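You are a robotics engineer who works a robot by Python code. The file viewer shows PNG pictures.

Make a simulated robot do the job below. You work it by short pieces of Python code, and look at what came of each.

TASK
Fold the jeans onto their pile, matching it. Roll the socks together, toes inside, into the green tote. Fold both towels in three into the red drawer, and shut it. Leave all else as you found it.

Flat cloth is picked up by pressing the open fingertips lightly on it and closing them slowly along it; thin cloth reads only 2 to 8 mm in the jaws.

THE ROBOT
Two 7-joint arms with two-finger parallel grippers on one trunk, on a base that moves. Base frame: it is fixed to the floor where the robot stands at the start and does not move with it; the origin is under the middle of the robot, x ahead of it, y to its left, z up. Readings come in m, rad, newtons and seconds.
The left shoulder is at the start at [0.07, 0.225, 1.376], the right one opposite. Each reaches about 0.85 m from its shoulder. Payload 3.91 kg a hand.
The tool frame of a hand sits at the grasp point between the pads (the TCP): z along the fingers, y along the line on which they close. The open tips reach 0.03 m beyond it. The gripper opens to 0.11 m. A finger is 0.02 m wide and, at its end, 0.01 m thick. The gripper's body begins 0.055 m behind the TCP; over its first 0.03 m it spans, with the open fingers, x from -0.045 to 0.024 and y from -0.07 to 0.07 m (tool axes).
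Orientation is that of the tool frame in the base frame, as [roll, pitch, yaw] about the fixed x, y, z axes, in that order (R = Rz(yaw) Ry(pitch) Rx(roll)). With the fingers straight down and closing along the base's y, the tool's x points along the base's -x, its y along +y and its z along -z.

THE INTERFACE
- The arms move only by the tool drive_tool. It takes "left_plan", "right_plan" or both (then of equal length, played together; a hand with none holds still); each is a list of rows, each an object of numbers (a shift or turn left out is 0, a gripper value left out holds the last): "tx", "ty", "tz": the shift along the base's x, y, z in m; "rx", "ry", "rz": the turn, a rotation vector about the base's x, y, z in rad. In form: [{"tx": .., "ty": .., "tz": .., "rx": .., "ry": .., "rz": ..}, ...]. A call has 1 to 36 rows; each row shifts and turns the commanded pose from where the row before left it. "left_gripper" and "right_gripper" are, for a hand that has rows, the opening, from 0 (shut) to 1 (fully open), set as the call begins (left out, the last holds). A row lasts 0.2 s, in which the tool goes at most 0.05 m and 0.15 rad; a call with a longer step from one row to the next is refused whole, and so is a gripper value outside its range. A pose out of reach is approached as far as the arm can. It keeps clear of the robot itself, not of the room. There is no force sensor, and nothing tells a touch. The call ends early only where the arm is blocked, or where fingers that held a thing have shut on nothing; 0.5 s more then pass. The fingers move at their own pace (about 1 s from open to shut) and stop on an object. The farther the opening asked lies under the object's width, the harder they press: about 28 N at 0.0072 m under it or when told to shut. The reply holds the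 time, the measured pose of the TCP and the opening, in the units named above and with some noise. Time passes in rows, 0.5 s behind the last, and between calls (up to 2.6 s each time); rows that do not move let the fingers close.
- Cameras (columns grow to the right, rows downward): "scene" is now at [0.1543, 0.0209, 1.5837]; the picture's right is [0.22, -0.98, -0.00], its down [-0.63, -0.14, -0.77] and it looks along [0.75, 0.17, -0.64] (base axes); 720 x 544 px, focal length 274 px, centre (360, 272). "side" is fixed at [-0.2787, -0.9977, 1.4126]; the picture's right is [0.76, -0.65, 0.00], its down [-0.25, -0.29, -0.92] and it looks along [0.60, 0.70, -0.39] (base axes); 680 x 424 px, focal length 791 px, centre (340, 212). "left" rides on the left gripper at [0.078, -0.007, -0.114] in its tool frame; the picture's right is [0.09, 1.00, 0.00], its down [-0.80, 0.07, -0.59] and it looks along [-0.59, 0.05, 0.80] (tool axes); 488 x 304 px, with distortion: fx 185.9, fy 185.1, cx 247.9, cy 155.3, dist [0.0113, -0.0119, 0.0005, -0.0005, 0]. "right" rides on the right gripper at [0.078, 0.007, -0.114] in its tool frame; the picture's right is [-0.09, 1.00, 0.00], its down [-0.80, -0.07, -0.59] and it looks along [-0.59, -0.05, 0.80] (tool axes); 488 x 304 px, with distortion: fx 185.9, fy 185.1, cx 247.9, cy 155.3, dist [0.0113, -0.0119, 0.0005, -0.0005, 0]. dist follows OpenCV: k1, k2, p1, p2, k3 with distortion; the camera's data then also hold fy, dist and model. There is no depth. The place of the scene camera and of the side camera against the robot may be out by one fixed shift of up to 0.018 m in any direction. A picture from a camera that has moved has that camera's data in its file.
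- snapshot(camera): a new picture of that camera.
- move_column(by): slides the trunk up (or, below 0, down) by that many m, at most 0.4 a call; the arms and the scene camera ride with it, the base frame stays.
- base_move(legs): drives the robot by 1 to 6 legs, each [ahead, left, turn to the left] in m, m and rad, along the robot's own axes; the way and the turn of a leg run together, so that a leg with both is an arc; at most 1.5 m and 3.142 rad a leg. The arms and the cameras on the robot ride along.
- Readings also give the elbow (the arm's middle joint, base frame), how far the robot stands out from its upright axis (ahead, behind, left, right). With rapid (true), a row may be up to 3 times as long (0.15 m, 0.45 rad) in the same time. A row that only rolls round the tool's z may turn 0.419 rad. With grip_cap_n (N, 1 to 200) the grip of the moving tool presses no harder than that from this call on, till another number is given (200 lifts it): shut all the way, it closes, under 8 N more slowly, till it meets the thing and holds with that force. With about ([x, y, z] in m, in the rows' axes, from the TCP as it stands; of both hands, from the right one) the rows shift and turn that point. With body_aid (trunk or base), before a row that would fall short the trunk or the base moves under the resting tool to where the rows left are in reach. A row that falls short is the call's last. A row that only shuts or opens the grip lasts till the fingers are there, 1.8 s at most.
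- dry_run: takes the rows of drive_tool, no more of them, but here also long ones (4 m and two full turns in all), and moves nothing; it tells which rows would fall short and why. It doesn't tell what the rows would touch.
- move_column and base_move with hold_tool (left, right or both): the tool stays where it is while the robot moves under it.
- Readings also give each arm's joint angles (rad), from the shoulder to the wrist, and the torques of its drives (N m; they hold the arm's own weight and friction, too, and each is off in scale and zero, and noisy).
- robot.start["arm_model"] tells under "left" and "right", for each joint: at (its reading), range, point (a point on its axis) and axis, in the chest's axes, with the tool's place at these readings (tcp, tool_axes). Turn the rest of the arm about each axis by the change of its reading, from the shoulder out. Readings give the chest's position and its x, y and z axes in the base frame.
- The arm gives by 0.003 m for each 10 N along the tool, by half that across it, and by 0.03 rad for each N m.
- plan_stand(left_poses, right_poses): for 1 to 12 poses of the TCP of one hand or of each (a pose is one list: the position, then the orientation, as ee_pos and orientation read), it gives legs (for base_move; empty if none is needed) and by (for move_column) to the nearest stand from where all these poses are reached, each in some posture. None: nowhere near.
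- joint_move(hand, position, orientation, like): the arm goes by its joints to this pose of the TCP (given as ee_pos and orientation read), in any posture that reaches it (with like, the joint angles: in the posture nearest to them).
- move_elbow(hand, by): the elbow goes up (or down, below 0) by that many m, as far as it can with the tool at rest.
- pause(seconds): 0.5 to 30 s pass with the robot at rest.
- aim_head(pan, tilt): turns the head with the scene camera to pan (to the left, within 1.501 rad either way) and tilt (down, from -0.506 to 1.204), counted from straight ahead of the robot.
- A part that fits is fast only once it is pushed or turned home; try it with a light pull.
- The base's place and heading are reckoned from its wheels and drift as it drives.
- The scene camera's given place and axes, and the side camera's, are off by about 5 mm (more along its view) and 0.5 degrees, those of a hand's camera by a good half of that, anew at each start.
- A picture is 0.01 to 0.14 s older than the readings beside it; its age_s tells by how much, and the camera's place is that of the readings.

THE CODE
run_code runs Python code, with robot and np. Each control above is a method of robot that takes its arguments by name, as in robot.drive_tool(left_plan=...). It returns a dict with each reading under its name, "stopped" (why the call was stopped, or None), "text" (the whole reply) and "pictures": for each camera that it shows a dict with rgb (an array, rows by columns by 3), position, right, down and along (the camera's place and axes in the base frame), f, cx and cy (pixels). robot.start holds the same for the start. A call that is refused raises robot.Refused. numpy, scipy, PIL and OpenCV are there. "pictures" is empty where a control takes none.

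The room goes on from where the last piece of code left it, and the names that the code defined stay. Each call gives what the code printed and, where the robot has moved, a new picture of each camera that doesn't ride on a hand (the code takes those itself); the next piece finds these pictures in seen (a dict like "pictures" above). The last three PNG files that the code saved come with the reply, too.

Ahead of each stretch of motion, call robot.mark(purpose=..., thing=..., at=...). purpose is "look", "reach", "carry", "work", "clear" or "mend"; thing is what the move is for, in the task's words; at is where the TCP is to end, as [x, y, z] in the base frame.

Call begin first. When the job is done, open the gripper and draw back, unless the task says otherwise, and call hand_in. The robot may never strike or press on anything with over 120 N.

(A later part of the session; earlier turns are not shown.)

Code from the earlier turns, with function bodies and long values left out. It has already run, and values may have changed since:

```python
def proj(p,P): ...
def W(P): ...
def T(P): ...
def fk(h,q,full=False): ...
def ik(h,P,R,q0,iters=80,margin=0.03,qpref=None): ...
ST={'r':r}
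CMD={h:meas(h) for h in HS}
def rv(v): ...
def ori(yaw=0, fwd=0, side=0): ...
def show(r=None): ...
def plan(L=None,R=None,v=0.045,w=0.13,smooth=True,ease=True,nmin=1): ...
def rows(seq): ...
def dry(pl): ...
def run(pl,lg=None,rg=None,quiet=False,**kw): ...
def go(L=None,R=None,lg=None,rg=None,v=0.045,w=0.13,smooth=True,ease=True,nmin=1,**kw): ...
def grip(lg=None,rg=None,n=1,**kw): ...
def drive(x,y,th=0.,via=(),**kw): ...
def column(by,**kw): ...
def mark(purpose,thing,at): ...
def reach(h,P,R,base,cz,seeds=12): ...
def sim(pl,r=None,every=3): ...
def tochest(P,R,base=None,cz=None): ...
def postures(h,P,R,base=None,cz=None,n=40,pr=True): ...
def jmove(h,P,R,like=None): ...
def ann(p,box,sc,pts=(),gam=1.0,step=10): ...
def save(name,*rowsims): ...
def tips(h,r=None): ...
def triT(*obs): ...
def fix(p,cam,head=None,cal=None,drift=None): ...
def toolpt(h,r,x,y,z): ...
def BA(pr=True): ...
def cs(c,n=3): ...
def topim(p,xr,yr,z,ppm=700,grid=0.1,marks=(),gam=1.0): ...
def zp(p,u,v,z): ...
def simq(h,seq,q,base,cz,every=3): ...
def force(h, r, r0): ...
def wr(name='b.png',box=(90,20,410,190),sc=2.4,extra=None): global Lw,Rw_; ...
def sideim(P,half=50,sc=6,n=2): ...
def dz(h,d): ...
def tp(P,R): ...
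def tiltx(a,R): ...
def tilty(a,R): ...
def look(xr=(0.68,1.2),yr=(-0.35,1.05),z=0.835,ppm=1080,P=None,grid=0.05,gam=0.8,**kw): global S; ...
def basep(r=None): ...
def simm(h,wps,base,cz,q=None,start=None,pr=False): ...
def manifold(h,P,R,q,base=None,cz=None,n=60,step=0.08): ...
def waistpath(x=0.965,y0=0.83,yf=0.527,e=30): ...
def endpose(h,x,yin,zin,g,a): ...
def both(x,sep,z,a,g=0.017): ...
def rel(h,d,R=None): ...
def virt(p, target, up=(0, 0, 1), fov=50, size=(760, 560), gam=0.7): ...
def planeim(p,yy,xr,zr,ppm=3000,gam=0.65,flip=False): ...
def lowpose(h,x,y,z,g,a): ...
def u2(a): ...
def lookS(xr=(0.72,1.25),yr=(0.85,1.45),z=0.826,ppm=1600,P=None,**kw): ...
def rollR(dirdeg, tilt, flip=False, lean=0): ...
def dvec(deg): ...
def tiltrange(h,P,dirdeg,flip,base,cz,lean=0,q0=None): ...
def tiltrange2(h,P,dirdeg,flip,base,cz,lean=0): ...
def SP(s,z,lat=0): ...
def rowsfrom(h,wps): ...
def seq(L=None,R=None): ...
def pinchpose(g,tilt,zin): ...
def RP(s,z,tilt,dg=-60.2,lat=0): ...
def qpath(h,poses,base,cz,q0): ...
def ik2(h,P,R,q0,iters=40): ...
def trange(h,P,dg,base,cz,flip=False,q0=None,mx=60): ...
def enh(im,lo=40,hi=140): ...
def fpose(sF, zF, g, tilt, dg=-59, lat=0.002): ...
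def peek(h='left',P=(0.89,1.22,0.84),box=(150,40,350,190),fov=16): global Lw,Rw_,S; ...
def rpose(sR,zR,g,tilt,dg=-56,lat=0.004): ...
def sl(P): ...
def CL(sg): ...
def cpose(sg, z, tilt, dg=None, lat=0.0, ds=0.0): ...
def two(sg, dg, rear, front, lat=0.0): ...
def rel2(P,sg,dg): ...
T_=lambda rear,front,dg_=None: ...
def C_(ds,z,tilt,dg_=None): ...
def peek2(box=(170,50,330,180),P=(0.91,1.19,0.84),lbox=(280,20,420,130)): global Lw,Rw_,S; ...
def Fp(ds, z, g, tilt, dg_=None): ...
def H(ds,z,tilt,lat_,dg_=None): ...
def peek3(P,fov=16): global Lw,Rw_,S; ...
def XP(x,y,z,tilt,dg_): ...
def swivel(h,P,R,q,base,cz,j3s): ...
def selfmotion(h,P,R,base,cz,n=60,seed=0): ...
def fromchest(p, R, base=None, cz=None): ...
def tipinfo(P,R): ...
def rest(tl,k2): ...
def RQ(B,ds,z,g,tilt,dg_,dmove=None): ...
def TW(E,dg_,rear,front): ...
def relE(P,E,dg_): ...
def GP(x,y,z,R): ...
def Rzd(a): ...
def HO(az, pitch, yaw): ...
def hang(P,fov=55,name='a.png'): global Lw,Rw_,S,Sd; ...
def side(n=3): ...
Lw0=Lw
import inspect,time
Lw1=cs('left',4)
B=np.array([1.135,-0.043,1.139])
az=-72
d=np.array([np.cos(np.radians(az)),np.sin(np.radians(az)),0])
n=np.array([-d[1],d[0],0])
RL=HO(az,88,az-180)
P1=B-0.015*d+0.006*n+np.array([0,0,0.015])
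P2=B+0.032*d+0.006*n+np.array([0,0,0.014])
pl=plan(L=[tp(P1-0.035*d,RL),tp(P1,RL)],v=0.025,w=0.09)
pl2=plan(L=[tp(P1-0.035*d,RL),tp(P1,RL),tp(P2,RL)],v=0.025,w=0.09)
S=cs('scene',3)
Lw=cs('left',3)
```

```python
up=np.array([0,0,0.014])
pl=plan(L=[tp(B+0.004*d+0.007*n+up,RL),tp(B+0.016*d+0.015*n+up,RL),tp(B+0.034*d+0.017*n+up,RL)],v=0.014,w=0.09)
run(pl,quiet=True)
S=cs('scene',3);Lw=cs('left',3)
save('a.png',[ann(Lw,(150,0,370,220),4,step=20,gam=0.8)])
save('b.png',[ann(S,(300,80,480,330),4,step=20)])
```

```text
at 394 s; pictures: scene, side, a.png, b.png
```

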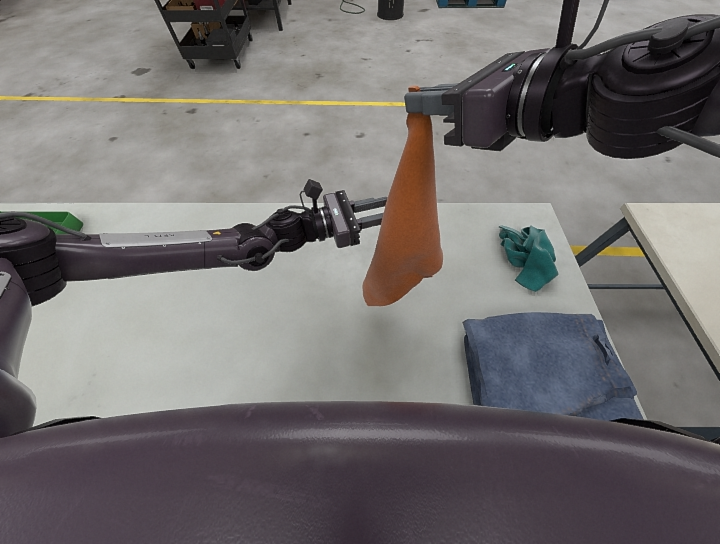

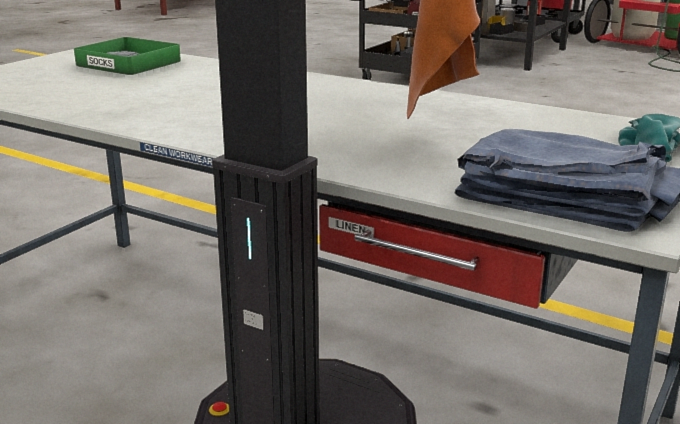

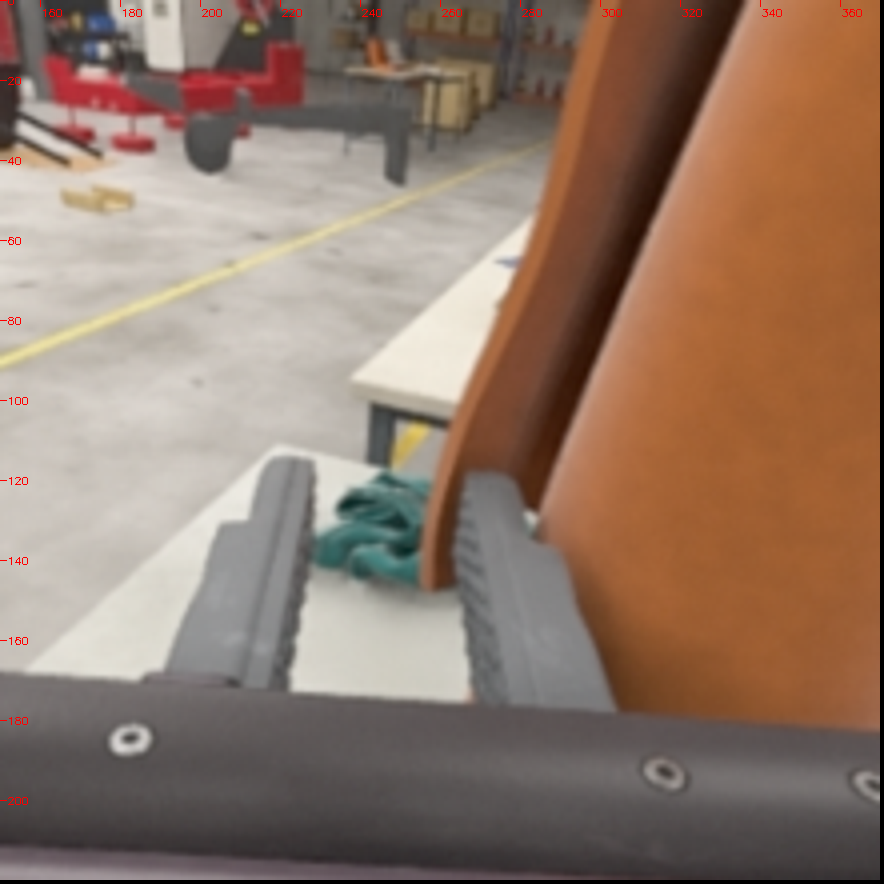

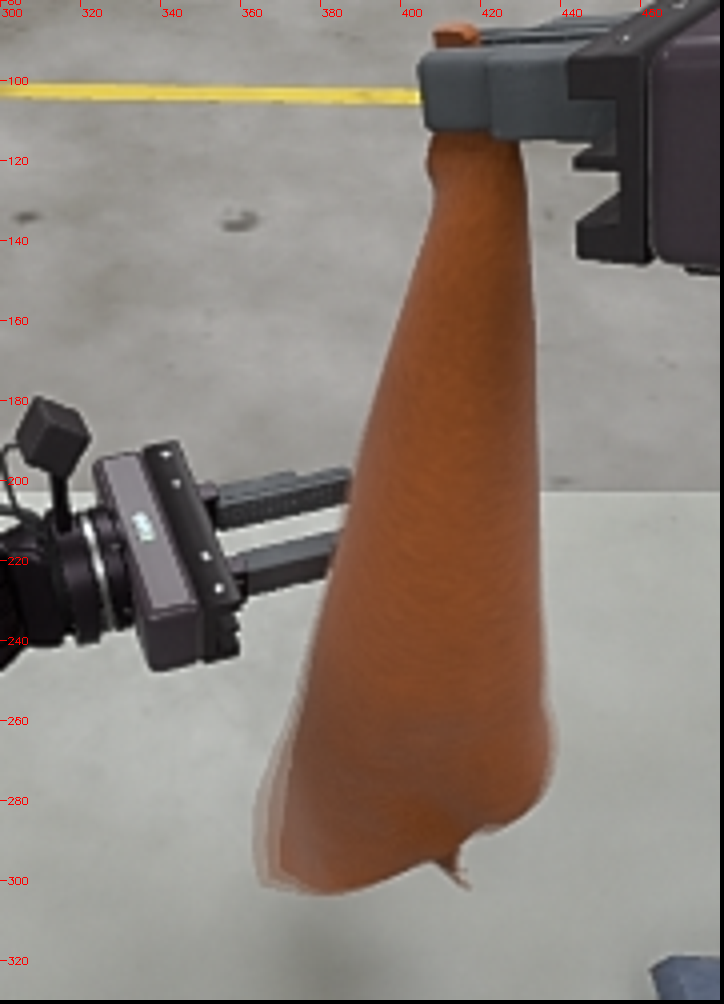

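```python
pl=plan(L=[tp(B+0.036*d+0.008*n+up,RL),tp(B+0.046*d+0.002*n+up,RL)],v=0.008,w=0.09)
run(pl,quiet=True)
S=cs('scene',1);Lw=cs('left',1)
save('a.png',[ann(Lw,(150,0,370,220),4,step=20,gam=0.8)])
save('b.png',[ann(S,(300,80,480,330),4,step=20)])
```

```text
at 398 s; pictures: scene, side, a.png, b.png
```

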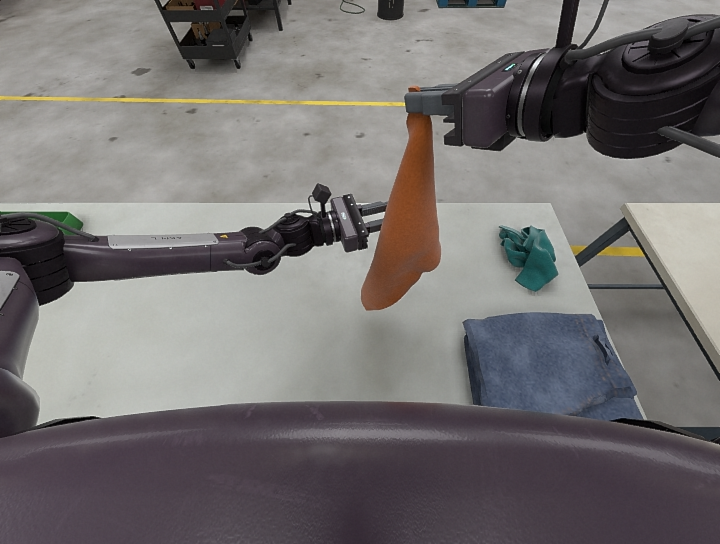

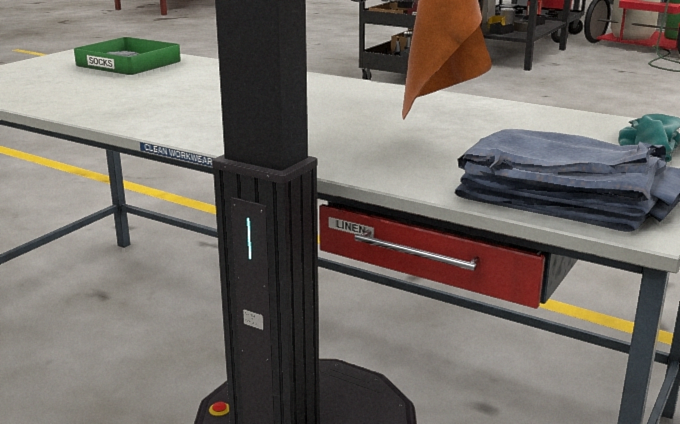

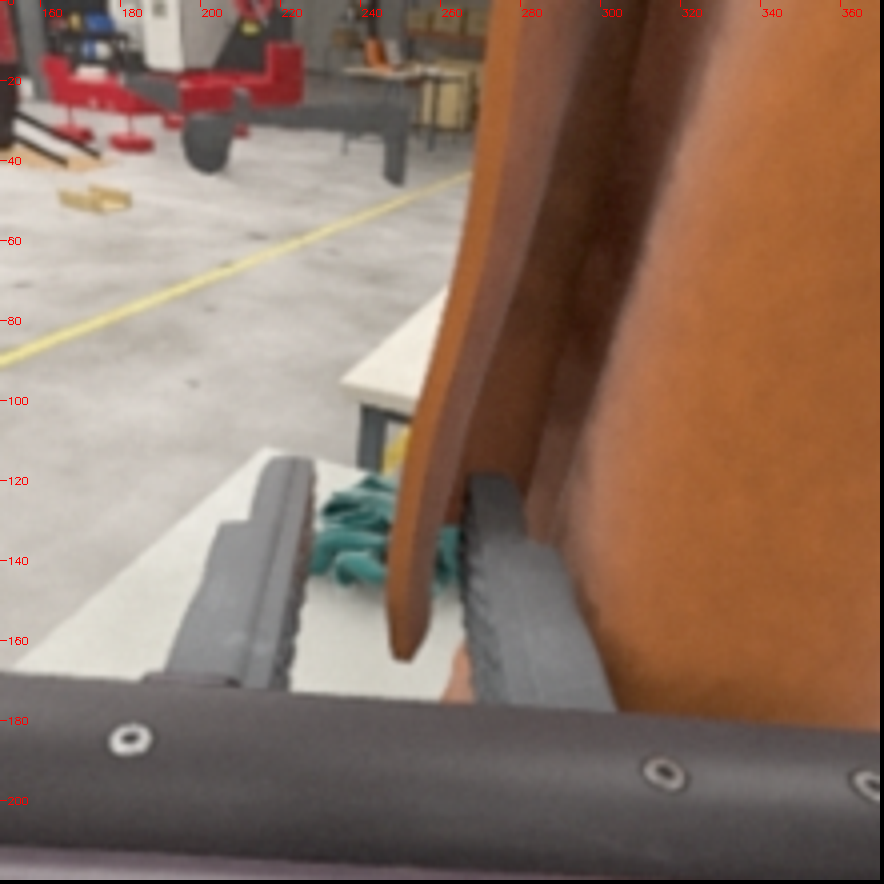

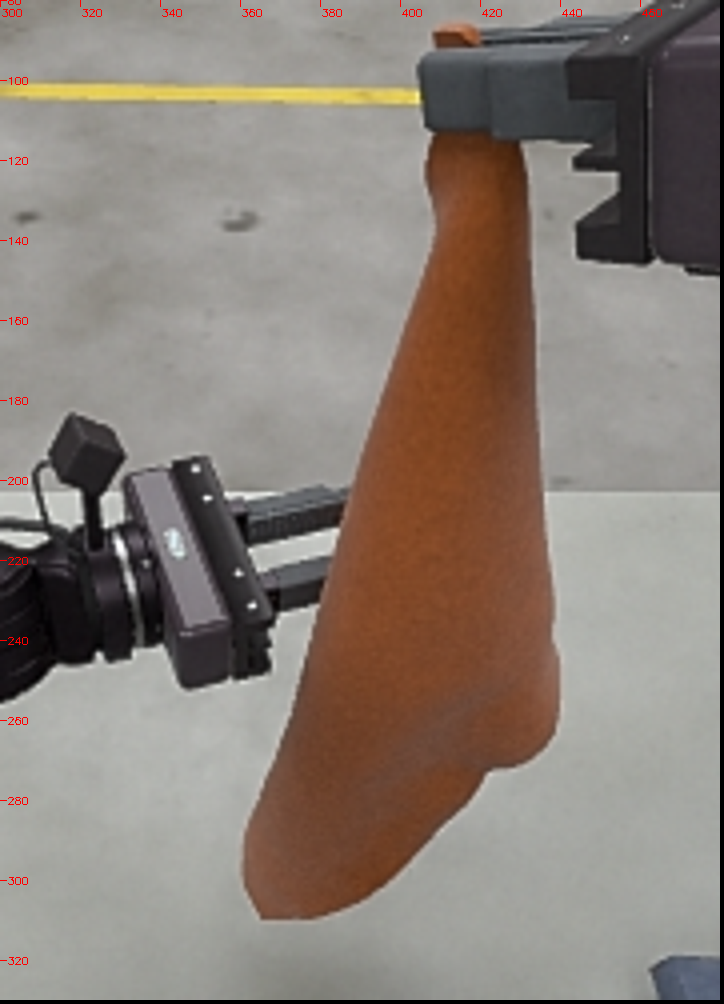

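```python
grip(lg=0.0,grip_cap_n=18)
show()
S=cs('scene',1);Lw=cs('left',1)
save('a.png',[ann(Lw,(150,0,370,220),4,step=20,gam=0.8)])
print(robot.start['arm_model']['right'])
```

```text
t 402.5 stopped None base [ 0.6249 -0.0102  0.002 ] chest z 1.4263
  left [ 1.1414 -0.0599  1.1542] err [-0.4543 -2.3082  0.153 ] aerr 0.004 open 0.0033 z [ 0.3114 -0.9497 -0.0327] y [-0.9503 -0.3115 -0.0027]
     q [1.169, 0.686, -1.902, 1.646, 0.419, 0.312, -1.957] tau [13.66, 0.02, 8.09, 2.5, 1.88, 0.51, -0.08] elb [0.9149 0.3916 1.325 ]
  right [ 1.0898 -0.093   1.4109] err [-0.5364 -3.3712 -0.3382] aerr 0.007 open 0.0048 z [ 0.657   0.6554 -0.3725] y [ 0.7046 -0.7096 -0.0058]
     q [2.314, 1.286, -1.97, 2.424, -0.532, -0.124, -1.11] tau [10.18, -3.36, 6.68, -2.1, 1.8, -0.39, -0.17] elb [ 0.7746 -0.5164  1.49  ]
t 402.5 stopped None base [ 0.6249 -0.0102  0.002 ] chest z 1.4263
  left [ 1.1414 -0.0599  1.1542] err [-0.4543 -2.3082  0.153 ] aerr 0.004 open 0.0033 z [ 0.3114 -0.9497 -0.0327] y [-0.9503 -0.3115 -0.0027]
     q [1.169, 0.686, -1.902, 1.646, 0.419, 0.312, -1.957] tau [13.66, 0.02, 8.09, 2.5, 1.88, 0.51, -0.08] elb [0.9149 0.3916 1.325 ]
  right [ 1.0898 -0.093   1.4109] err [-0.5364 -3.3712 -0.3382] aerr 0.007 open 0.0048 z [ 0.657   0.6554 -0.3725] y [ 0.7046 -0.7096 -0.0058]
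     q [2.314, 1.286, -1.97, 2.424, -0.532, -0.124, -1.11] tau [10.18, -3.36, 6.68, -2.1, 1.8, -0.39, -0.17] elb [ 0.7746 -0.5164  1.49  ]
{'at': [0.51243, 0.67911, -1.01089, 1.50814, -1.23412, -0.72676, 2.03296], 'range': [[-1.15192, 2.96706], [-0.40143, 2.56563], [-2.56563, 2.56563], [0.03491, 2.51327], [-1.46608, 1.46608], [-2.00713, 2.00713], [-3.00197, 3.00197]], 'point': [[0.0658, -0.1541, 0.0005], [0.0658, -0.2241, 0.0005], [0.1003, -0.2807, -0.0604], [0.1954, -0.3995, -0.2065], [0.415, -0.2365, -0.2892], [0.393, -0.192, -0.3453], [0.3932, -0.192, -0.4003]], 'axis': [[0.0, -1.0, 0.0006], [-0.87, -0.0003, -0.493], [0.3836, -0.6285, -0.6766], [0.5728, -0.4128, 0.7082], [0.3376, -0.6685, -0.6627], [0.8943, 0.4475, 0.004], [0.0047, -0.0004, -1.0]], 'slides': [False, False, False, False, False, False, False], 'tcp': [0.3939, -0.1921, -0.5353], 'tool_axes': [[-1.0, -0.0019, -0.0047], [-0.0019, 1.0, -0.0004], [0.0047, -0.0004, -1.0]]}
at 403 s; pictures: scene, side, a.png
```

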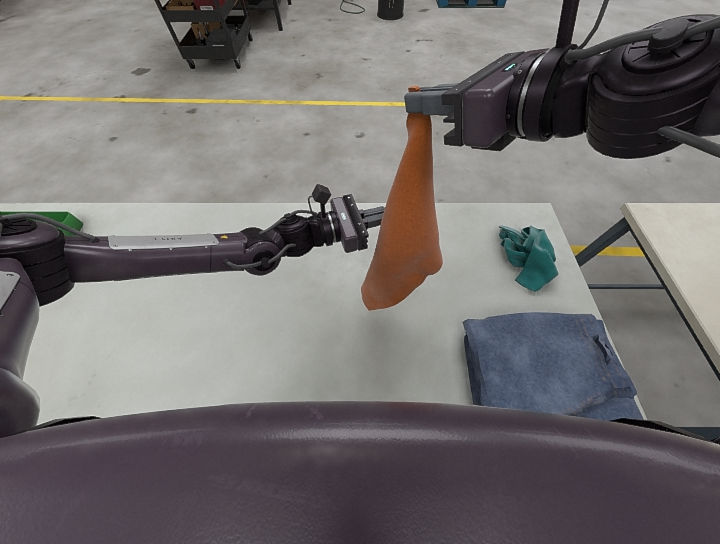

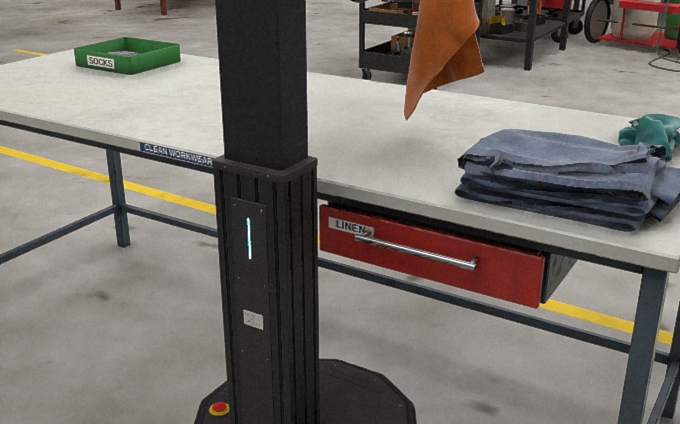

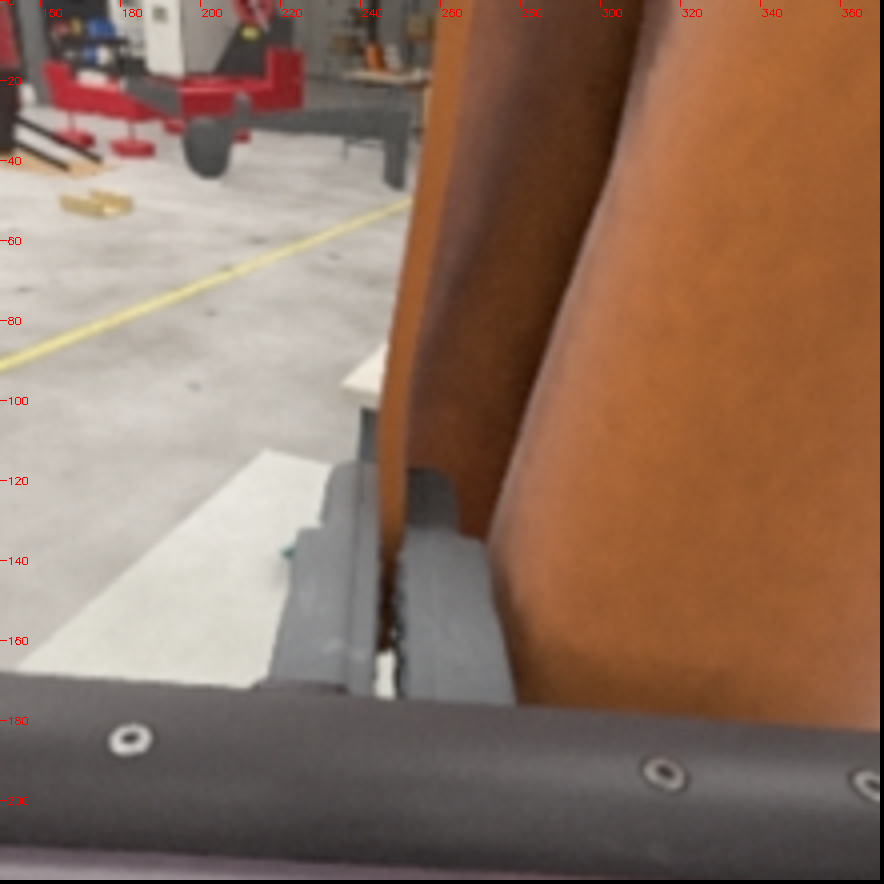

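```python
from scipy.spatial.transform import Rotation as Ro
AM=robot.start['arm_model']['right']
def quatfk(q,h='right'):
    am=robot.start['arm_model'][h]
    def qm(a,b):
        return np.array([a[0]*b[0]-a[1:]@b[1:],*(a[0]*b[1:]+b[0]*a[1:]+np.cross(a[1:],b[1:]))])
    Q=np.array([1.,0,0,0])
    for i in range(7):
        a=np.array(am['axis'][i]);a=a/np.linalg.norm(a);t=q[i]-am['at'][i]
        Q=qm(Q,np.array([np.cos(t/2),*(np.sin(t/2)*a)]))
    return Q
qn=np.array([2.314, 1.286, -1.97, 2.424, -0.532, -0.124, -1.11])
print(quatfk(qn))
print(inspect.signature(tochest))
base=(0.625,-0.01,0.002)
rng=np.array(AM['range'])
rs=np.random.RandomState(0)
def yawcls(q):
    Q=quatfk(q); return np.degrees(2*np.arctan2(Q[3],Q[0]))
print(yawcls(qn))
try:
    print(tochest(np.array([1.1,-0.14,1.25]),ori(90),base,1.427))
except Exception as e: print(e)
print(ik('right',np.array([0.45,-0.14,-0.2]),ori(90),qn))
```

```text
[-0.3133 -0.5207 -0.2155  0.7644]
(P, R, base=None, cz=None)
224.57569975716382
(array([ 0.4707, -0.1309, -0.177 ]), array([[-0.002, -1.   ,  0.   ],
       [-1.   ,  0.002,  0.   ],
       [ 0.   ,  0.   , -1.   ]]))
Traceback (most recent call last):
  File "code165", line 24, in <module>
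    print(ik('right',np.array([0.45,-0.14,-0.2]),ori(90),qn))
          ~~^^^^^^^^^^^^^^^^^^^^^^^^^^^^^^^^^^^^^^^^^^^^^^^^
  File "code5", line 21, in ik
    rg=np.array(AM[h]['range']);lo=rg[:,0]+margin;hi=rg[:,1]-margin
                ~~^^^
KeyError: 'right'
at 403 s; pictures: none, as the robot has not moved
```

```python
AM=robot.start['arm_model']
print(ik('right',np.array([0.45,-0.14,-0.2]),ori(90),qn))
def sols(h,P,R,n=60):
    rng=np.array(AM[h]['range']);out=[]
    for i in range(n):
        q0=rs.uniform(rng[:,0],rng[:,1])
        r=ik(h,P,R,q0)
        q=r[0]
        p2,R2=fk(h,q)[:2]
        if np.linalg.norm(p2-P)<2e-3 and np.linalg.norm(R2-R)<0.03: out.append(q)
    return out
for yaw in (270,300,330,360,400,450):
    ss=sols('right',np.array([0.45,-0.14,-0.2]),ori(yaw),60)
    cl={}
    for q in ss: cl.setdefault(int(round(yawcls(q)%720,-1)),[]).append(q)
    print(yaw,{k:(len(v),np.round(v[0],2).tolist()) for k,v in cl.items()})
```

```text
(array([ 2.0532,  0.6094, -1.9678,  1.8826, -1.3471,  0.3417,  1.2327]), np.float64(1.6452932485841907e-05))
270 {270: (17, [-1.12, 2.52, 1.22, 1.88, -1.38, 0.32, -1.92])}
300 {300: (12, [1.96, 0.63, -1.85, 1.87, -1.44, 0.29, -2.46])}
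330 {330: (7, [1.99, 0.63, -1.89, 1.87, -1.41, 0.31, -2.97])}
360 {720: (21, [-1.08, 2.54, 1.16, 1.88, -1.34, 0.35, 2.81])}
400 {40: (22, [-1.08, 2.54, 1.16, 1.88, -1.33, 0.35, 2.11])}
450 {90: (16, [-1.12, 2.52, 1.22, 1.88, -1.38, 0.32, 1.22])}
at 403 s; pictures: none, as the robot has not moved
```

```python
def jl(h,wps,base,cz,q=None,start=None):
    return simm(h,wps,base,cz,q=q,start=start,pr=True)
b0=(0.625,-0.01,0.002)
r=ST['r']
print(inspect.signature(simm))
for yaw in (300,315):
    print('yaw',yaw)
    w=[GP(1.06,-0.10,1.37,HO(45,35,260)),GP(1.02,-0.12,1.32,HO(45,10,yaw)),GP(1.15,-0.16,1.25,ori(yaw)),GP(1.05,-0.12,1.1,ori(yaw)),GP(0.9,-0.06,0.98,ori(yaw)),GP(1.05,-0.12,0.84,ori(yaw))]
    print(simm('right',w,b0,1.427,pr=True))
```

```text
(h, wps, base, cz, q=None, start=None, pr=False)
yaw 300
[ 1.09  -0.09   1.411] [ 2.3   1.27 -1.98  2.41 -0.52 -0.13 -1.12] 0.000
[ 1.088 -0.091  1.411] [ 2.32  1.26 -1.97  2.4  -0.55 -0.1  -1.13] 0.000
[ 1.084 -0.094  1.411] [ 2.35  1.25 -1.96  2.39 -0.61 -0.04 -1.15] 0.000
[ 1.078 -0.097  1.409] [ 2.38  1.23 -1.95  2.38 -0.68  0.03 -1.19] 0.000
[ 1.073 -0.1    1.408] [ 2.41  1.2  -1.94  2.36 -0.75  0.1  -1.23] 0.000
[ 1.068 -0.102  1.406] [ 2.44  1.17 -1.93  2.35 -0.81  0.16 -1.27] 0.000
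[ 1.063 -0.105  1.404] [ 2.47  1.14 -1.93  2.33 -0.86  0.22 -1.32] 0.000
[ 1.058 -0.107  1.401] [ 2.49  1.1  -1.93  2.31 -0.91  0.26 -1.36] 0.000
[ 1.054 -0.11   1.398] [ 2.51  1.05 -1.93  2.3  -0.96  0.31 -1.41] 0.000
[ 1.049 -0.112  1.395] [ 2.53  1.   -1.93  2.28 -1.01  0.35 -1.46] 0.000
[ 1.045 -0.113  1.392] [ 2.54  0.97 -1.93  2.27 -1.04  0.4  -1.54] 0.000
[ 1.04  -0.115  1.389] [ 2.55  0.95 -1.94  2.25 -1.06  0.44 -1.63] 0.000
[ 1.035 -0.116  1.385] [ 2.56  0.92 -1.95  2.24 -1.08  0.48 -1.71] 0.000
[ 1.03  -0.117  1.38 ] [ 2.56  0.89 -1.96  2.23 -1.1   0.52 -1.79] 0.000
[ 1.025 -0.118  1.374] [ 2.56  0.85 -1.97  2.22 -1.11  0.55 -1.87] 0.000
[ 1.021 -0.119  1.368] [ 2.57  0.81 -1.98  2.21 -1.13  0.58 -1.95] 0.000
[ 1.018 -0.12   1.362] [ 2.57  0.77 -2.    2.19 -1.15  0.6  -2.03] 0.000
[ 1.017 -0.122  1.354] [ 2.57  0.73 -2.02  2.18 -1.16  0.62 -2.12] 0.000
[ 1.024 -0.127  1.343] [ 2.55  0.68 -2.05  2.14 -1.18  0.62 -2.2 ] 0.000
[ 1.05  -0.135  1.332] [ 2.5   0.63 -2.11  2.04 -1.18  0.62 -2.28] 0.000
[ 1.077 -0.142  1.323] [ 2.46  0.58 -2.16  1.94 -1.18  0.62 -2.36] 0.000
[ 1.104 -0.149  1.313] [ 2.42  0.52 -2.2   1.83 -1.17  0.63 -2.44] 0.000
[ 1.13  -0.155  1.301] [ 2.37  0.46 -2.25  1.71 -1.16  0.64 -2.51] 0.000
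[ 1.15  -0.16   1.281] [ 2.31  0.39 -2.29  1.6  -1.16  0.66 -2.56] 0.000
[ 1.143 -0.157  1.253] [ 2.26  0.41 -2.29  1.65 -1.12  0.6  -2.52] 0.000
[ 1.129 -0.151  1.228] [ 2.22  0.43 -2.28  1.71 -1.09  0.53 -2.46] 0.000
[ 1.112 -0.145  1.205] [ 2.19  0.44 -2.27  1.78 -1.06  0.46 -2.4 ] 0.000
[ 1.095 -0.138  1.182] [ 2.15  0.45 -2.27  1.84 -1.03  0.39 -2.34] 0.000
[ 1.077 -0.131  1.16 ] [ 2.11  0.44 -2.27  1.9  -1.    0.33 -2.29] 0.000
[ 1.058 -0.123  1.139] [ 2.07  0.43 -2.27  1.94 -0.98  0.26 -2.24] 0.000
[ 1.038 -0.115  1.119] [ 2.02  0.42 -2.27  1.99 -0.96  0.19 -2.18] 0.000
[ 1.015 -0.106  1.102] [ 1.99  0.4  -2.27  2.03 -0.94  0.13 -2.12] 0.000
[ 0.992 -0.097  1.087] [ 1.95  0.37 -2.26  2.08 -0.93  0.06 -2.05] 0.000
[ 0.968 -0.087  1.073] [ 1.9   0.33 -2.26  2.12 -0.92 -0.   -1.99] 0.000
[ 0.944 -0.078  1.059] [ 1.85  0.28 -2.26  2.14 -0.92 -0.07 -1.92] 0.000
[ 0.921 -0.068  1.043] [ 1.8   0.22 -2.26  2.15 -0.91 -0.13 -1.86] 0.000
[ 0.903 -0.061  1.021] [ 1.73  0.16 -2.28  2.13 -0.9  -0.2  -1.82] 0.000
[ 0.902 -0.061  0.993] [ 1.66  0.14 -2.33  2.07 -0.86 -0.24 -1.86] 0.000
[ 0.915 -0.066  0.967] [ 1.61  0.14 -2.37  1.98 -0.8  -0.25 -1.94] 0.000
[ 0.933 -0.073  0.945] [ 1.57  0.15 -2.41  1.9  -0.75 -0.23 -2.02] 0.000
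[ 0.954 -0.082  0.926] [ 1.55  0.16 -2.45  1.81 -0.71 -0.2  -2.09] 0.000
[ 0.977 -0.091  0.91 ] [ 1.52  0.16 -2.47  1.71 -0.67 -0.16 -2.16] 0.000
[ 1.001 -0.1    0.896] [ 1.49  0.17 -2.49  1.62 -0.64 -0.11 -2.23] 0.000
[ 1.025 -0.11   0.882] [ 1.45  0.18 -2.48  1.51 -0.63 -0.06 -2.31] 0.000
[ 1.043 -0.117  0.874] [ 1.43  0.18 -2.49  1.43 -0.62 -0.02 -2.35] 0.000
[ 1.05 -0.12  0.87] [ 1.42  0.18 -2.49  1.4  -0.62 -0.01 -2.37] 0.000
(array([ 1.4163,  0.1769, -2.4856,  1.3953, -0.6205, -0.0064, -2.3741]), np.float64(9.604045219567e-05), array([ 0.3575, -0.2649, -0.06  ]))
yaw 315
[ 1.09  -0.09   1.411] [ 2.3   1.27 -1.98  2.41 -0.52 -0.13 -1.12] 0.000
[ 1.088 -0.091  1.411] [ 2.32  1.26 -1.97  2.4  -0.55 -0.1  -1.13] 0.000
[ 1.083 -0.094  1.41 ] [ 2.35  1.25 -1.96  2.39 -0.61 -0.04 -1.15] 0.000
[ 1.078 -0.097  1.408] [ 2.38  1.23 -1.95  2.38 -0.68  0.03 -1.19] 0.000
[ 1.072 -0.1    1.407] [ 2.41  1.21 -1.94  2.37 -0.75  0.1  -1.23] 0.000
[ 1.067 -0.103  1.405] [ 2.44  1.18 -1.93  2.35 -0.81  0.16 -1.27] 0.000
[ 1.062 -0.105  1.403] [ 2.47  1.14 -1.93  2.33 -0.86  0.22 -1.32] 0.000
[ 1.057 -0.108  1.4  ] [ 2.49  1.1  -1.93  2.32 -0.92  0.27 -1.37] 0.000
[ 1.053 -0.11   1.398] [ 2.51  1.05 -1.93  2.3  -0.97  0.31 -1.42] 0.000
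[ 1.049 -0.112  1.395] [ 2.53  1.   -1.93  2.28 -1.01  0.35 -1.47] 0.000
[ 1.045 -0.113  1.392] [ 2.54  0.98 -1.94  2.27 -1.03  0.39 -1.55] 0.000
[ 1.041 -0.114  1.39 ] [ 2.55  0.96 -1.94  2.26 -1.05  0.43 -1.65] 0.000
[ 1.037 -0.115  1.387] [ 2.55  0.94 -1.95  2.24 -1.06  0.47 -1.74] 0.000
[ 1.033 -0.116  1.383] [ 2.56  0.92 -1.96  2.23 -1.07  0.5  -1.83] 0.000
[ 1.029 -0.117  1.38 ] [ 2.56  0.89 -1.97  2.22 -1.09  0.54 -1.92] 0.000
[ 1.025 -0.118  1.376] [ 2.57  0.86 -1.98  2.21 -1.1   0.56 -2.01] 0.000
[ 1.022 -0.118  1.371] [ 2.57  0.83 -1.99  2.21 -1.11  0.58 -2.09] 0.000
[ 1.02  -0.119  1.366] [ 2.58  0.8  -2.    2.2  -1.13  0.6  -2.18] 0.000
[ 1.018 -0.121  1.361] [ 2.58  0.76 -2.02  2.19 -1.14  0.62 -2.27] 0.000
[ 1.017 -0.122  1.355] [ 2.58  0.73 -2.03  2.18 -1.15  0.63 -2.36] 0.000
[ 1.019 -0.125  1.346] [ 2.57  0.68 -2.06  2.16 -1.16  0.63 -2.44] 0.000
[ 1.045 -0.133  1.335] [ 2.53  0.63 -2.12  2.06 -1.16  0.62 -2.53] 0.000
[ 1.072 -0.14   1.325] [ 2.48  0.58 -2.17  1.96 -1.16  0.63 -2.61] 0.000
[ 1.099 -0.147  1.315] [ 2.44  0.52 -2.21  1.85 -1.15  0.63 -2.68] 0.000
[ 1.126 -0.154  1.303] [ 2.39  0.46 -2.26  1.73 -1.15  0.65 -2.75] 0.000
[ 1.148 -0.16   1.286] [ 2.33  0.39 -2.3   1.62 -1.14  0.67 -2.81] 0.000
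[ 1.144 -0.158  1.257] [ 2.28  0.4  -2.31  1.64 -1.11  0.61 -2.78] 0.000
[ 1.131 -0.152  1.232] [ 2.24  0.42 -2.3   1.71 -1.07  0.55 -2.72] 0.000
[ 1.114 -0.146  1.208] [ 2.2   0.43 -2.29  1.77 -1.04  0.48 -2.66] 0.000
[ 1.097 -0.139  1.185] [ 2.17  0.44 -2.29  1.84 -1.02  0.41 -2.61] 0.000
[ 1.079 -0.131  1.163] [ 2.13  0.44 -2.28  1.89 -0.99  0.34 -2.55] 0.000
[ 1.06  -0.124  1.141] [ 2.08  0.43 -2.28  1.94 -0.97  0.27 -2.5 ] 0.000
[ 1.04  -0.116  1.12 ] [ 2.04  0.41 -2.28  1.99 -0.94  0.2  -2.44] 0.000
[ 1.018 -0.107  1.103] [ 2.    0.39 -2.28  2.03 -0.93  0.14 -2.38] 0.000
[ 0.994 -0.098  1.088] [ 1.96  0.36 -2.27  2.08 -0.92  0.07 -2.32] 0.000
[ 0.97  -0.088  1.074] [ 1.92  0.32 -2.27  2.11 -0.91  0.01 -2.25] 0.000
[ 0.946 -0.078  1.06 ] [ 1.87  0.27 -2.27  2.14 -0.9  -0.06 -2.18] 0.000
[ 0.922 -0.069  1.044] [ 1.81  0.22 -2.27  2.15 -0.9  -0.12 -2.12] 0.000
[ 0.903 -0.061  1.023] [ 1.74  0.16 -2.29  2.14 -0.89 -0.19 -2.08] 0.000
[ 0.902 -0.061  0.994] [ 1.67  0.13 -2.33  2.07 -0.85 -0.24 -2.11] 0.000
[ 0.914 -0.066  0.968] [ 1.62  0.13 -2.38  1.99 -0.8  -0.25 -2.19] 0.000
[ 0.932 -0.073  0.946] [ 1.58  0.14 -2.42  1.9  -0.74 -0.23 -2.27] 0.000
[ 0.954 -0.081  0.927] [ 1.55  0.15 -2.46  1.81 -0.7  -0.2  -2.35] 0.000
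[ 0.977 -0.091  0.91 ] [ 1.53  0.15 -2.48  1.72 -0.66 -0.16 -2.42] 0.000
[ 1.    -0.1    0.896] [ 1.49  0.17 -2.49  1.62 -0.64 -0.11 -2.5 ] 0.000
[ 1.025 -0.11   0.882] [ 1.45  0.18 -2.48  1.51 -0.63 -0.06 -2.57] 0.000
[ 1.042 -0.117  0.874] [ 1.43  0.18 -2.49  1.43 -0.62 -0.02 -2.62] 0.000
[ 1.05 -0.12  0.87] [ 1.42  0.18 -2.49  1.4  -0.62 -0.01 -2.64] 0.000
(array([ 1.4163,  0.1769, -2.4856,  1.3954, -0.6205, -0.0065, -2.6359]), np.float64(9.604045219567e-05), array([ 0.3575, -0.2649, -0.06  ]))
at 403 s; pictures: none, as the robot has not moved
```

```python
from scipy.spatial.transform import Slerp
def sl(R0,R1,t): return Slerp([0,1],Ro.from_matrix([R0,R1]))(t).as_matrix()
def ctip(h): return CMD[h][0]+0.03*CMD[h][1][:,2]
A0=ctip('right');B0=ctip('left');print(A0,B0)
RA0=CMD['right'][1].copy();RB0=CMD['left'][1].copy()
phi=70
u0=(B0-A0);L0=np.linalg.norm(u0);u0/=L0
u1=np.array([np.cos(np.radians(phi)),np.sin(np.radians(phi)),0])
M1=np.array([1.03,0.0,1.31]);L1=0.238
A1=M1-L1/2*u1
om=np.arccos(u0@u1)
N=18
Ls=[];Rs=[]
for i in range(1,N+1):
    t=i/N; t=0.5*t+0.5*(3*t*t-2*t**3)
    u=(np.sin((1-t)*om)*u0+np.sin(t*om)*u1)/np.sin(om)
    A=A0+(A1-A0)*t
    Lt=L0+(L1-L0)*t-0.012*np.sin(np.pi*t)
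    Ls.append(tp(A+Lt*u,sl(RB0,ori(phi),t)));Rs.append(tp(A,sl(RA0,ori(315),t)))
pl=seq(Ls,Rs)
d_=dry(pl);print(d_['text'][:400])
print(simm('left',Ls,b0,1.427))
print(simm('right',Rs,b0,1.427))
```

```text
[ 1.11 -0.07  1.4 ] [ 1.1511 -0.0861  1.153 ]
DRY 18 rows: every row is in reach
every row is in reach
(array([ 2.5087,  0.4437, -2.1817,  1.861 , -1.206 ,  0.7528, -2.1986]), np.float64(0.00018562614579239743), array([0.2388, 0.3401, 0.2181]))
(array([ 2.5906,  0.5384, -2.0548,  2.1512, -1.1705,  0.7649, -2.3702]), np.float64(0.00018611868858931638), array([ 0.2127, -0.3626,  0.2234]))
at 403 s; pictures: scene, side
```

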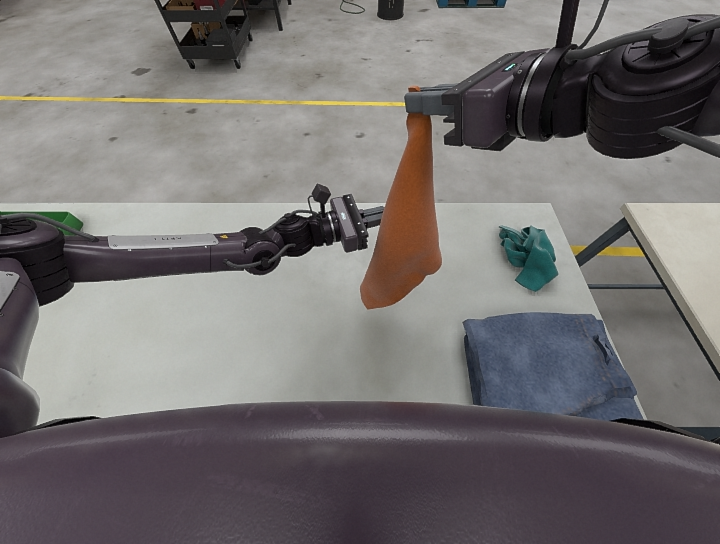

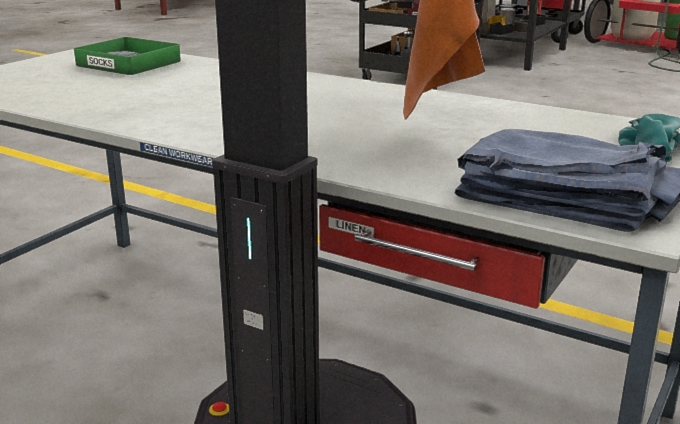

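```python
Ls=[];Rs=[]
for i in range(1,N+1):
    t=i/N; t=0.5*t+0.5*(3*t*t-2*t**3)
    u=(np.sin((1-t)*om)*u0+np.sin(t*om)*u1)/np.sin(om)
    A=A0+(A1-A0)*np.array([t,t,t*t])
    Lt=L0+(L1-L0)*t-0.012*np.sin(np.pi*t)
    Ls.append(tp(A+Lt*u,sl(RB0,ori(phi),t)));Rs.append(tp(A,sl(RA0,ori(315),t)))
pl=seq(Ls,Rs)
d_=dry(pl);print(d_['text'][:200])
if 'every row' in d_['text']:
    mark('work','orange towel: spread it',A1)
    run(pl)
S=cs('scene',1);Lw=cs('left',1);Rw_=cs('right',1)
save('a.png',[Lw['rgb'],Rw_['rgb']])
```

```text
DRY 18 rows: every row is in reach
every row is in reach
t 408.0 stopped None base [ 0.6247 -0.0095  0.002 ] chest z 1.426
  left [1.0699 0.1097 1.3407] err [-0.7853 -2.135   0.7   ] aerr 0.007 open 0.0033 z [ 0.0039 -0.0057 -1.    ] y [-0.9401  0.3408 -0.0056]
     q [2.527, 0.452, -2.176, 1.88, -1.199, 0.756, -2.182] tau [11.8, -0.85, 5.38, -6.58, 0.07, 0.15, -0.05] elb [0.8625 0.3323 1.646 ]
  right [ 0.9882 -0.1142  1.3402] err [-1.1246 -2.3829  0.2   ] aerr 0.002 open 0.0046 z [-0.001   0.0018 -1.    ] y [0.707  0.7072 0.0006]
     q [2.628, 0.545, -2.072, 2.171, -1.148, 0.78, -2.358] tau [11.52, 0.85, 4.41, -3.89, -0.2, 0.2, -0.08] elb [ 0.8331 -0.3738  1.653 ]
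at 408 s; pictures: scene, side, a.png
```

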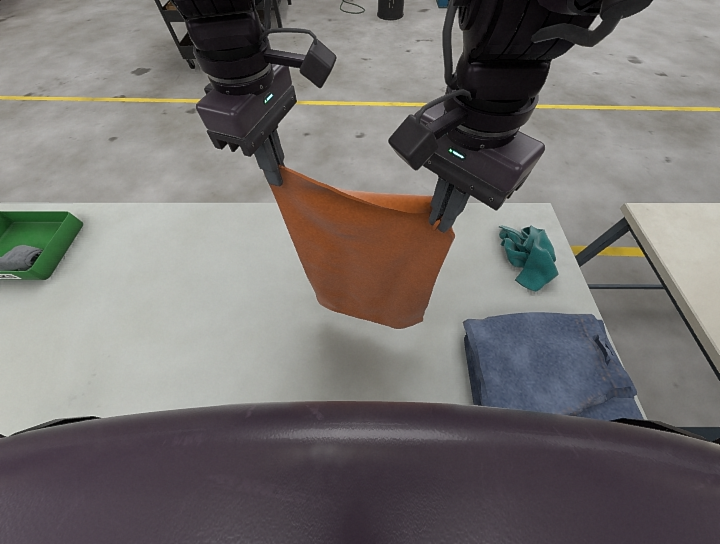

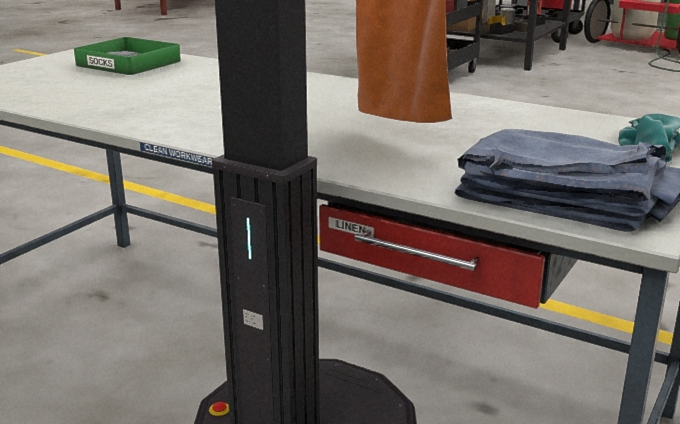

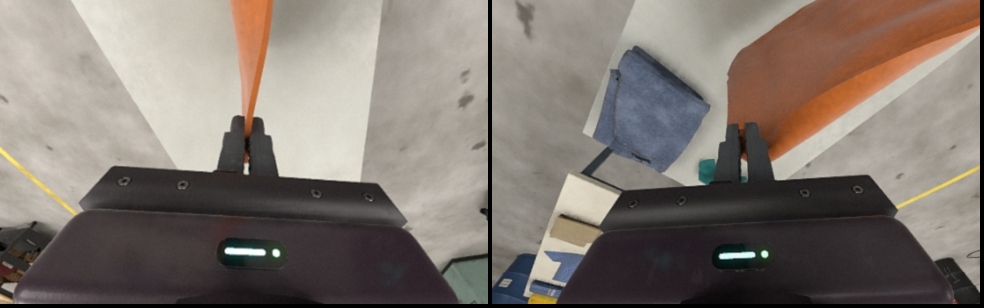

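```python
S=cs('scene',3);Sd=side(3)
save('a.png',[ann(S,(250,130,480,340),4,step=20,gam=0.8)])
save('b.png',[ann(Sd,(330,0,480,140),5,step=10,gam=0.8)])
Rw_=cs('right',2)
save('c.png',[ann(Rw_,(180,0,488,200),3,step=20,gam=0.8)])
```

```text
at 411 s; pictures: a.png, b.png, c.png
```

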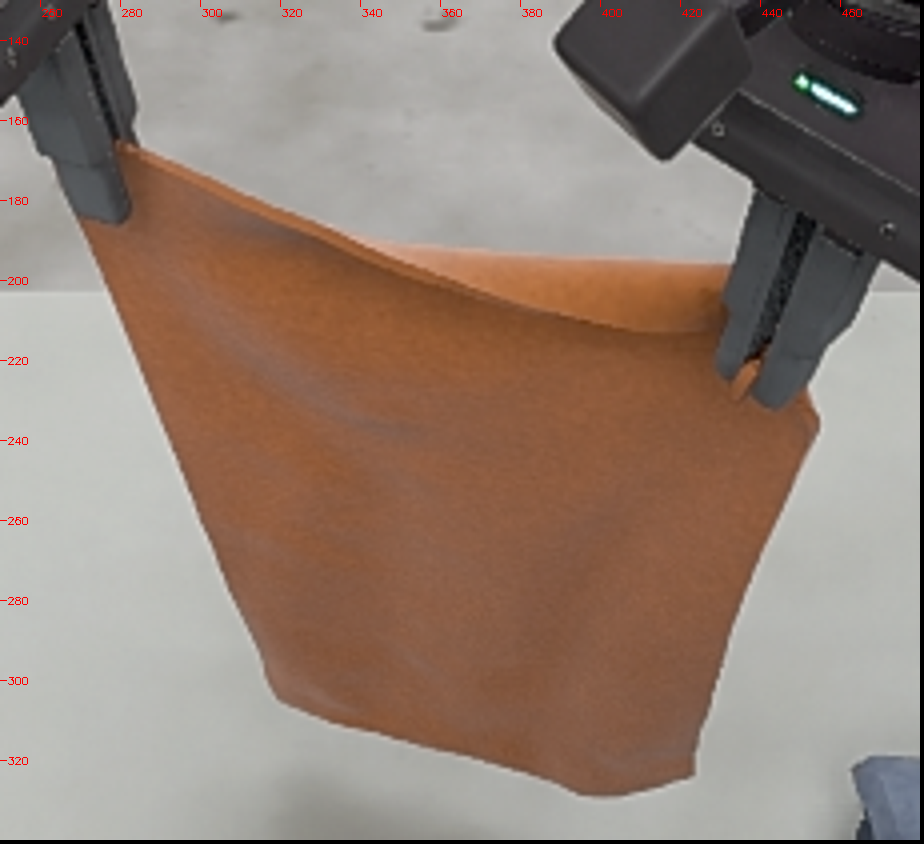

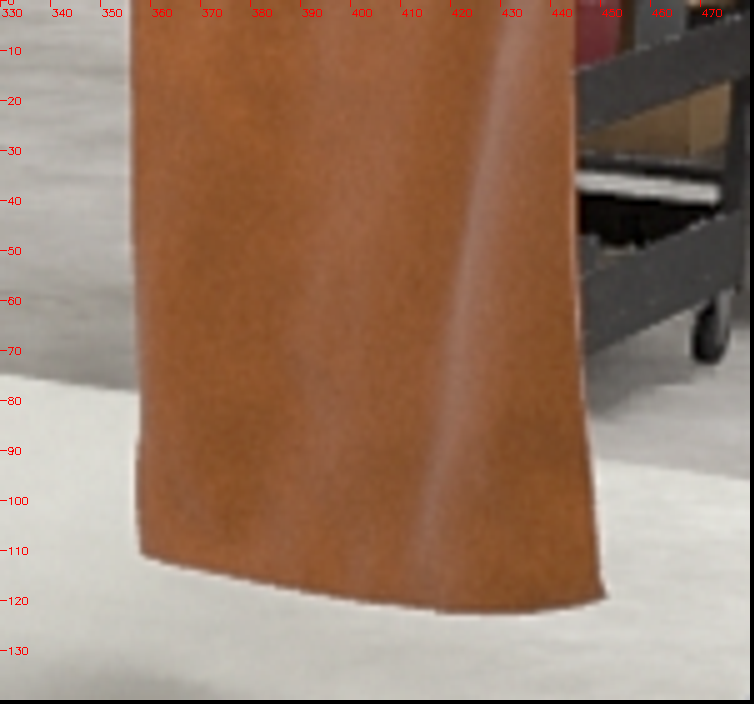

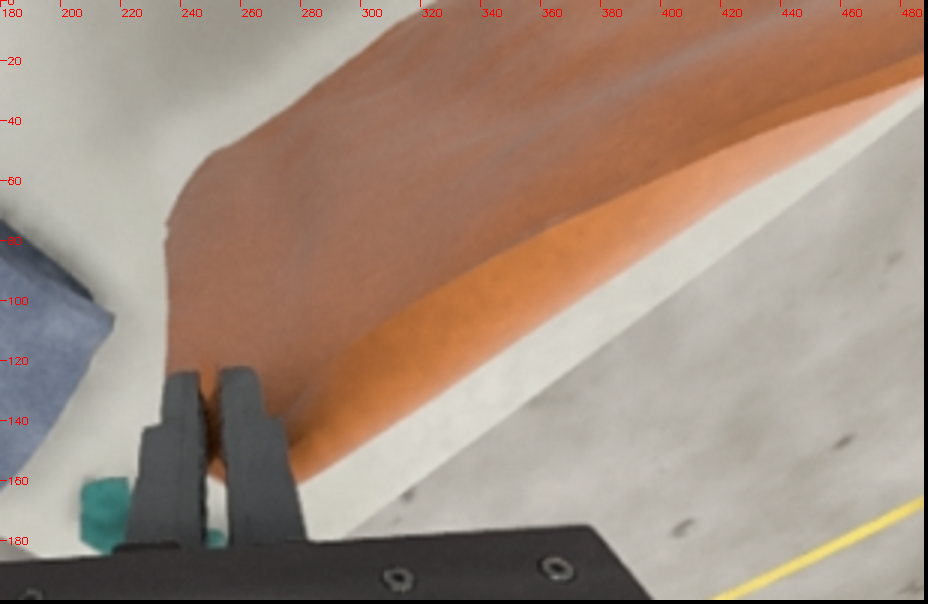

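```python
C_=triT((S,319,304),(Sd,358,111));D_=triT((S,423,323),(Sd,451,119.5));print(C_,D_,np.linalg.norm(C_[0]-D_[0]))
print(tips('left'),tips('right'))
# direction of head rays for the side edges
print(zp(S,454,237,1.29), zp(S,270,185,1.308))
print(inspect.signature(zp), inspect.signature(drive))
```

```text
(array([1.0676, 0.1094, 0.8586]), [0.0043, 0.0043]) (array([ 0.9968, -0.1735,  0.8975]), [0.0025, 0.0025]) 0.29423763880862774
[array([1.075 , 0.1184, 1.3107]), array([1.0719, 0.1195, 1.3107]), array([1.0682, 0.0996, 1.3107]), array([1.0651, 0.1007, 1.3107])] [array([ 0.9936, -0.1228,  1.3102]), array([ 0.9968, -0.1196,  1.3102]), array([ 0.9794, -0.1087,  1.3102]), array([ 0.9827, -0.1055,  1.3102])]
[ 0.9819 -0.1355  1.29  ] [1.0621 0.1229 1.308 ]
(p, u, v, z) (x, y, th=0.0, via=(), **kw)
at 411 s; pictures: none, as the robot has not moved
```

```python
def pair(M,phi,Lw_,yawR,tilt=0,dzR=0):
    u=np.array([np.cos(np.radians(phi)),np.sin(np.radians(phi)),0])
    Rt=Ro.from_rotvec(np.radians(tilt)*u).as_matrix()   # +tilt: wrist toward far side
    M=np.array(M,float)
    return tp(M+Lw_/2*u,Rt@ori(phi)),tp(M-Lw_/2*u+np.array([0,0,dzR]),Rt@ori(yawR))
print(pair((1,0,1),80,0.24,315,30)[0][1][:,2])
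phi=80
f_=np.array([np.sin(np.radians(phi)),-np.cos(np.radians(phi)),0])  # toward far
E0=np.array([1.10,0.39,0.822])   # middle of far edge
def PS(s,h,tilt=0,Lw_=0.246,yaw=318,dzR=-0.01): return pair(E0-s*f_+np.array([0,0,h]),phi,Lw_,yaw,tilt,dzR)
bN=(0.55,0.42,0.0)
path=[(-0.05,0.49,-12),(-0.02,0.45,-10),(0.10,0.355,0),(0.2,0.26,0),(0.295,0.165,0),(0.30,0.125,5),(0.265,0.085,18),(0.228,0.048,30),(0.205,0.02,35)]
wl=[PS(*p)[0] for p in path];wr_=[PS(*p)[1] for p in path]
# start poses as seen from the present base
off=np.array([0.625-bN[0],-0.0095-bN[1],0])
l0=(wl[0][0]+off,wl[0][1]);r0=(wr_[0][0]+off,wr_[0][1])
ql=simm('left',[l0],b0,1.427);qr=simm('right',[r0],b0,1.427);print(ql,qr)
for h,w,q in (('left',wl,ql),('right',wr_,qr)):
    qq=q[0];st=w[0]
    for k in range(1,len(w)):
        o=simm(h,[w[k]],bN,1.427,q=qq,start=st);qq=o[0];st=w[k];print(h,path[k],np.round(qq,2),round(o[1],4))
pl=plan(L=[l0],R=[r0],v=0.03);print(dry(pl)['text'][:200])
```

```text
[-0.4924  0.0868 -0.866 ]
(array([ 2.2867,  0.1314, -2.2917,  1.2337, -1.0794,  0.7024, -2.2153]), np.float64(0.00017053631479968181), array([0.2998, 0.2505, 0.1875])) (array([ 2.4347,  0.3268, -2.3914,  1.5544, -1.0447,  0.6137, -2.8561]), np.float64(0.00015377417461351554), array([ 0.2637, -0.3073,  0.2111]))
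left (-0.02, 0.45, -10) [ 2.26  0.21 -2.26  1.4  -1.06  0.6  -2.14] 0.0
left (0.1, 0.355, 0) [ 2.19  0.39 -2.24  1.81 -1.05  0.46 -1.96] 0.0
left (0.2, 0.26, 0) [ 2.05  0.49 -2.31  2.14 -0.94  0.11 -1.79] 0.0
left (0.295, 0.165, 0) [ 1.8   0.46 -2.46  2.25 -0.81 -0.28 -1.73] 0.0
left (0.3, 0.125, 5) [ 1.68  0.41 -2.48  2.11 -0.76 -0.22 -1.8 ] 0.0
left (0.265, 0.085, 18) [ 1.57  0.28 -2.46  1.73 -0.8   0.17 -1.93] 0.0
left (0.228, 0.048, 30) [ 1.39  0.08 -2.49  1.22 -0.9   0.57 -2.13] 0.0001
left (0.205, 0.02, 35) [ 1.15 -0.09 -2.49  0.67 -1.15  0.76 -2.45] 0.0002
right (-0.02, 0.45, -10) [ 2.4   0.38 -2.37  1.68 -1.02  0.54 -2.78] 0.0
right (0.1, 0.355, 0) [ 2.29  0.48 -2.33  2.02 -0.96  0.41 -2.55] 0.0
right (0.2, 0.26, 0) [ 2.08  0.42 -2.36  2.26 -0.86  0.04 -2.32] 0.0
right (0.295, 0.165, 0) [ 1.74  0.21 -2.44  2.27 -0.79 -0.35 -2.14] 0.0
right (0.3, 0.125, 5) [ 1.63  0.23 -2.49  2.14 -0.7  -0.29 -2.28] 0.0001
right (0.265, 0.085, 18) [ 1.53  0.29 -2.49  1.82 -0.65  0.08 -2.55] 0.0001
right (0.228, 0.048, 30) [ 1.39  0.22 -2.49  1.41 -0.68  0.47 -2.74] 0.0001
right (0.205, 0.02, 35) [ 1.26  0.13 -2.49  1.09 -0.75  0.68 -2.88] 0.0002
DRY 10 rows: every row is in reach
every row is in reach
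at 411 s; pictures: scene, side
```

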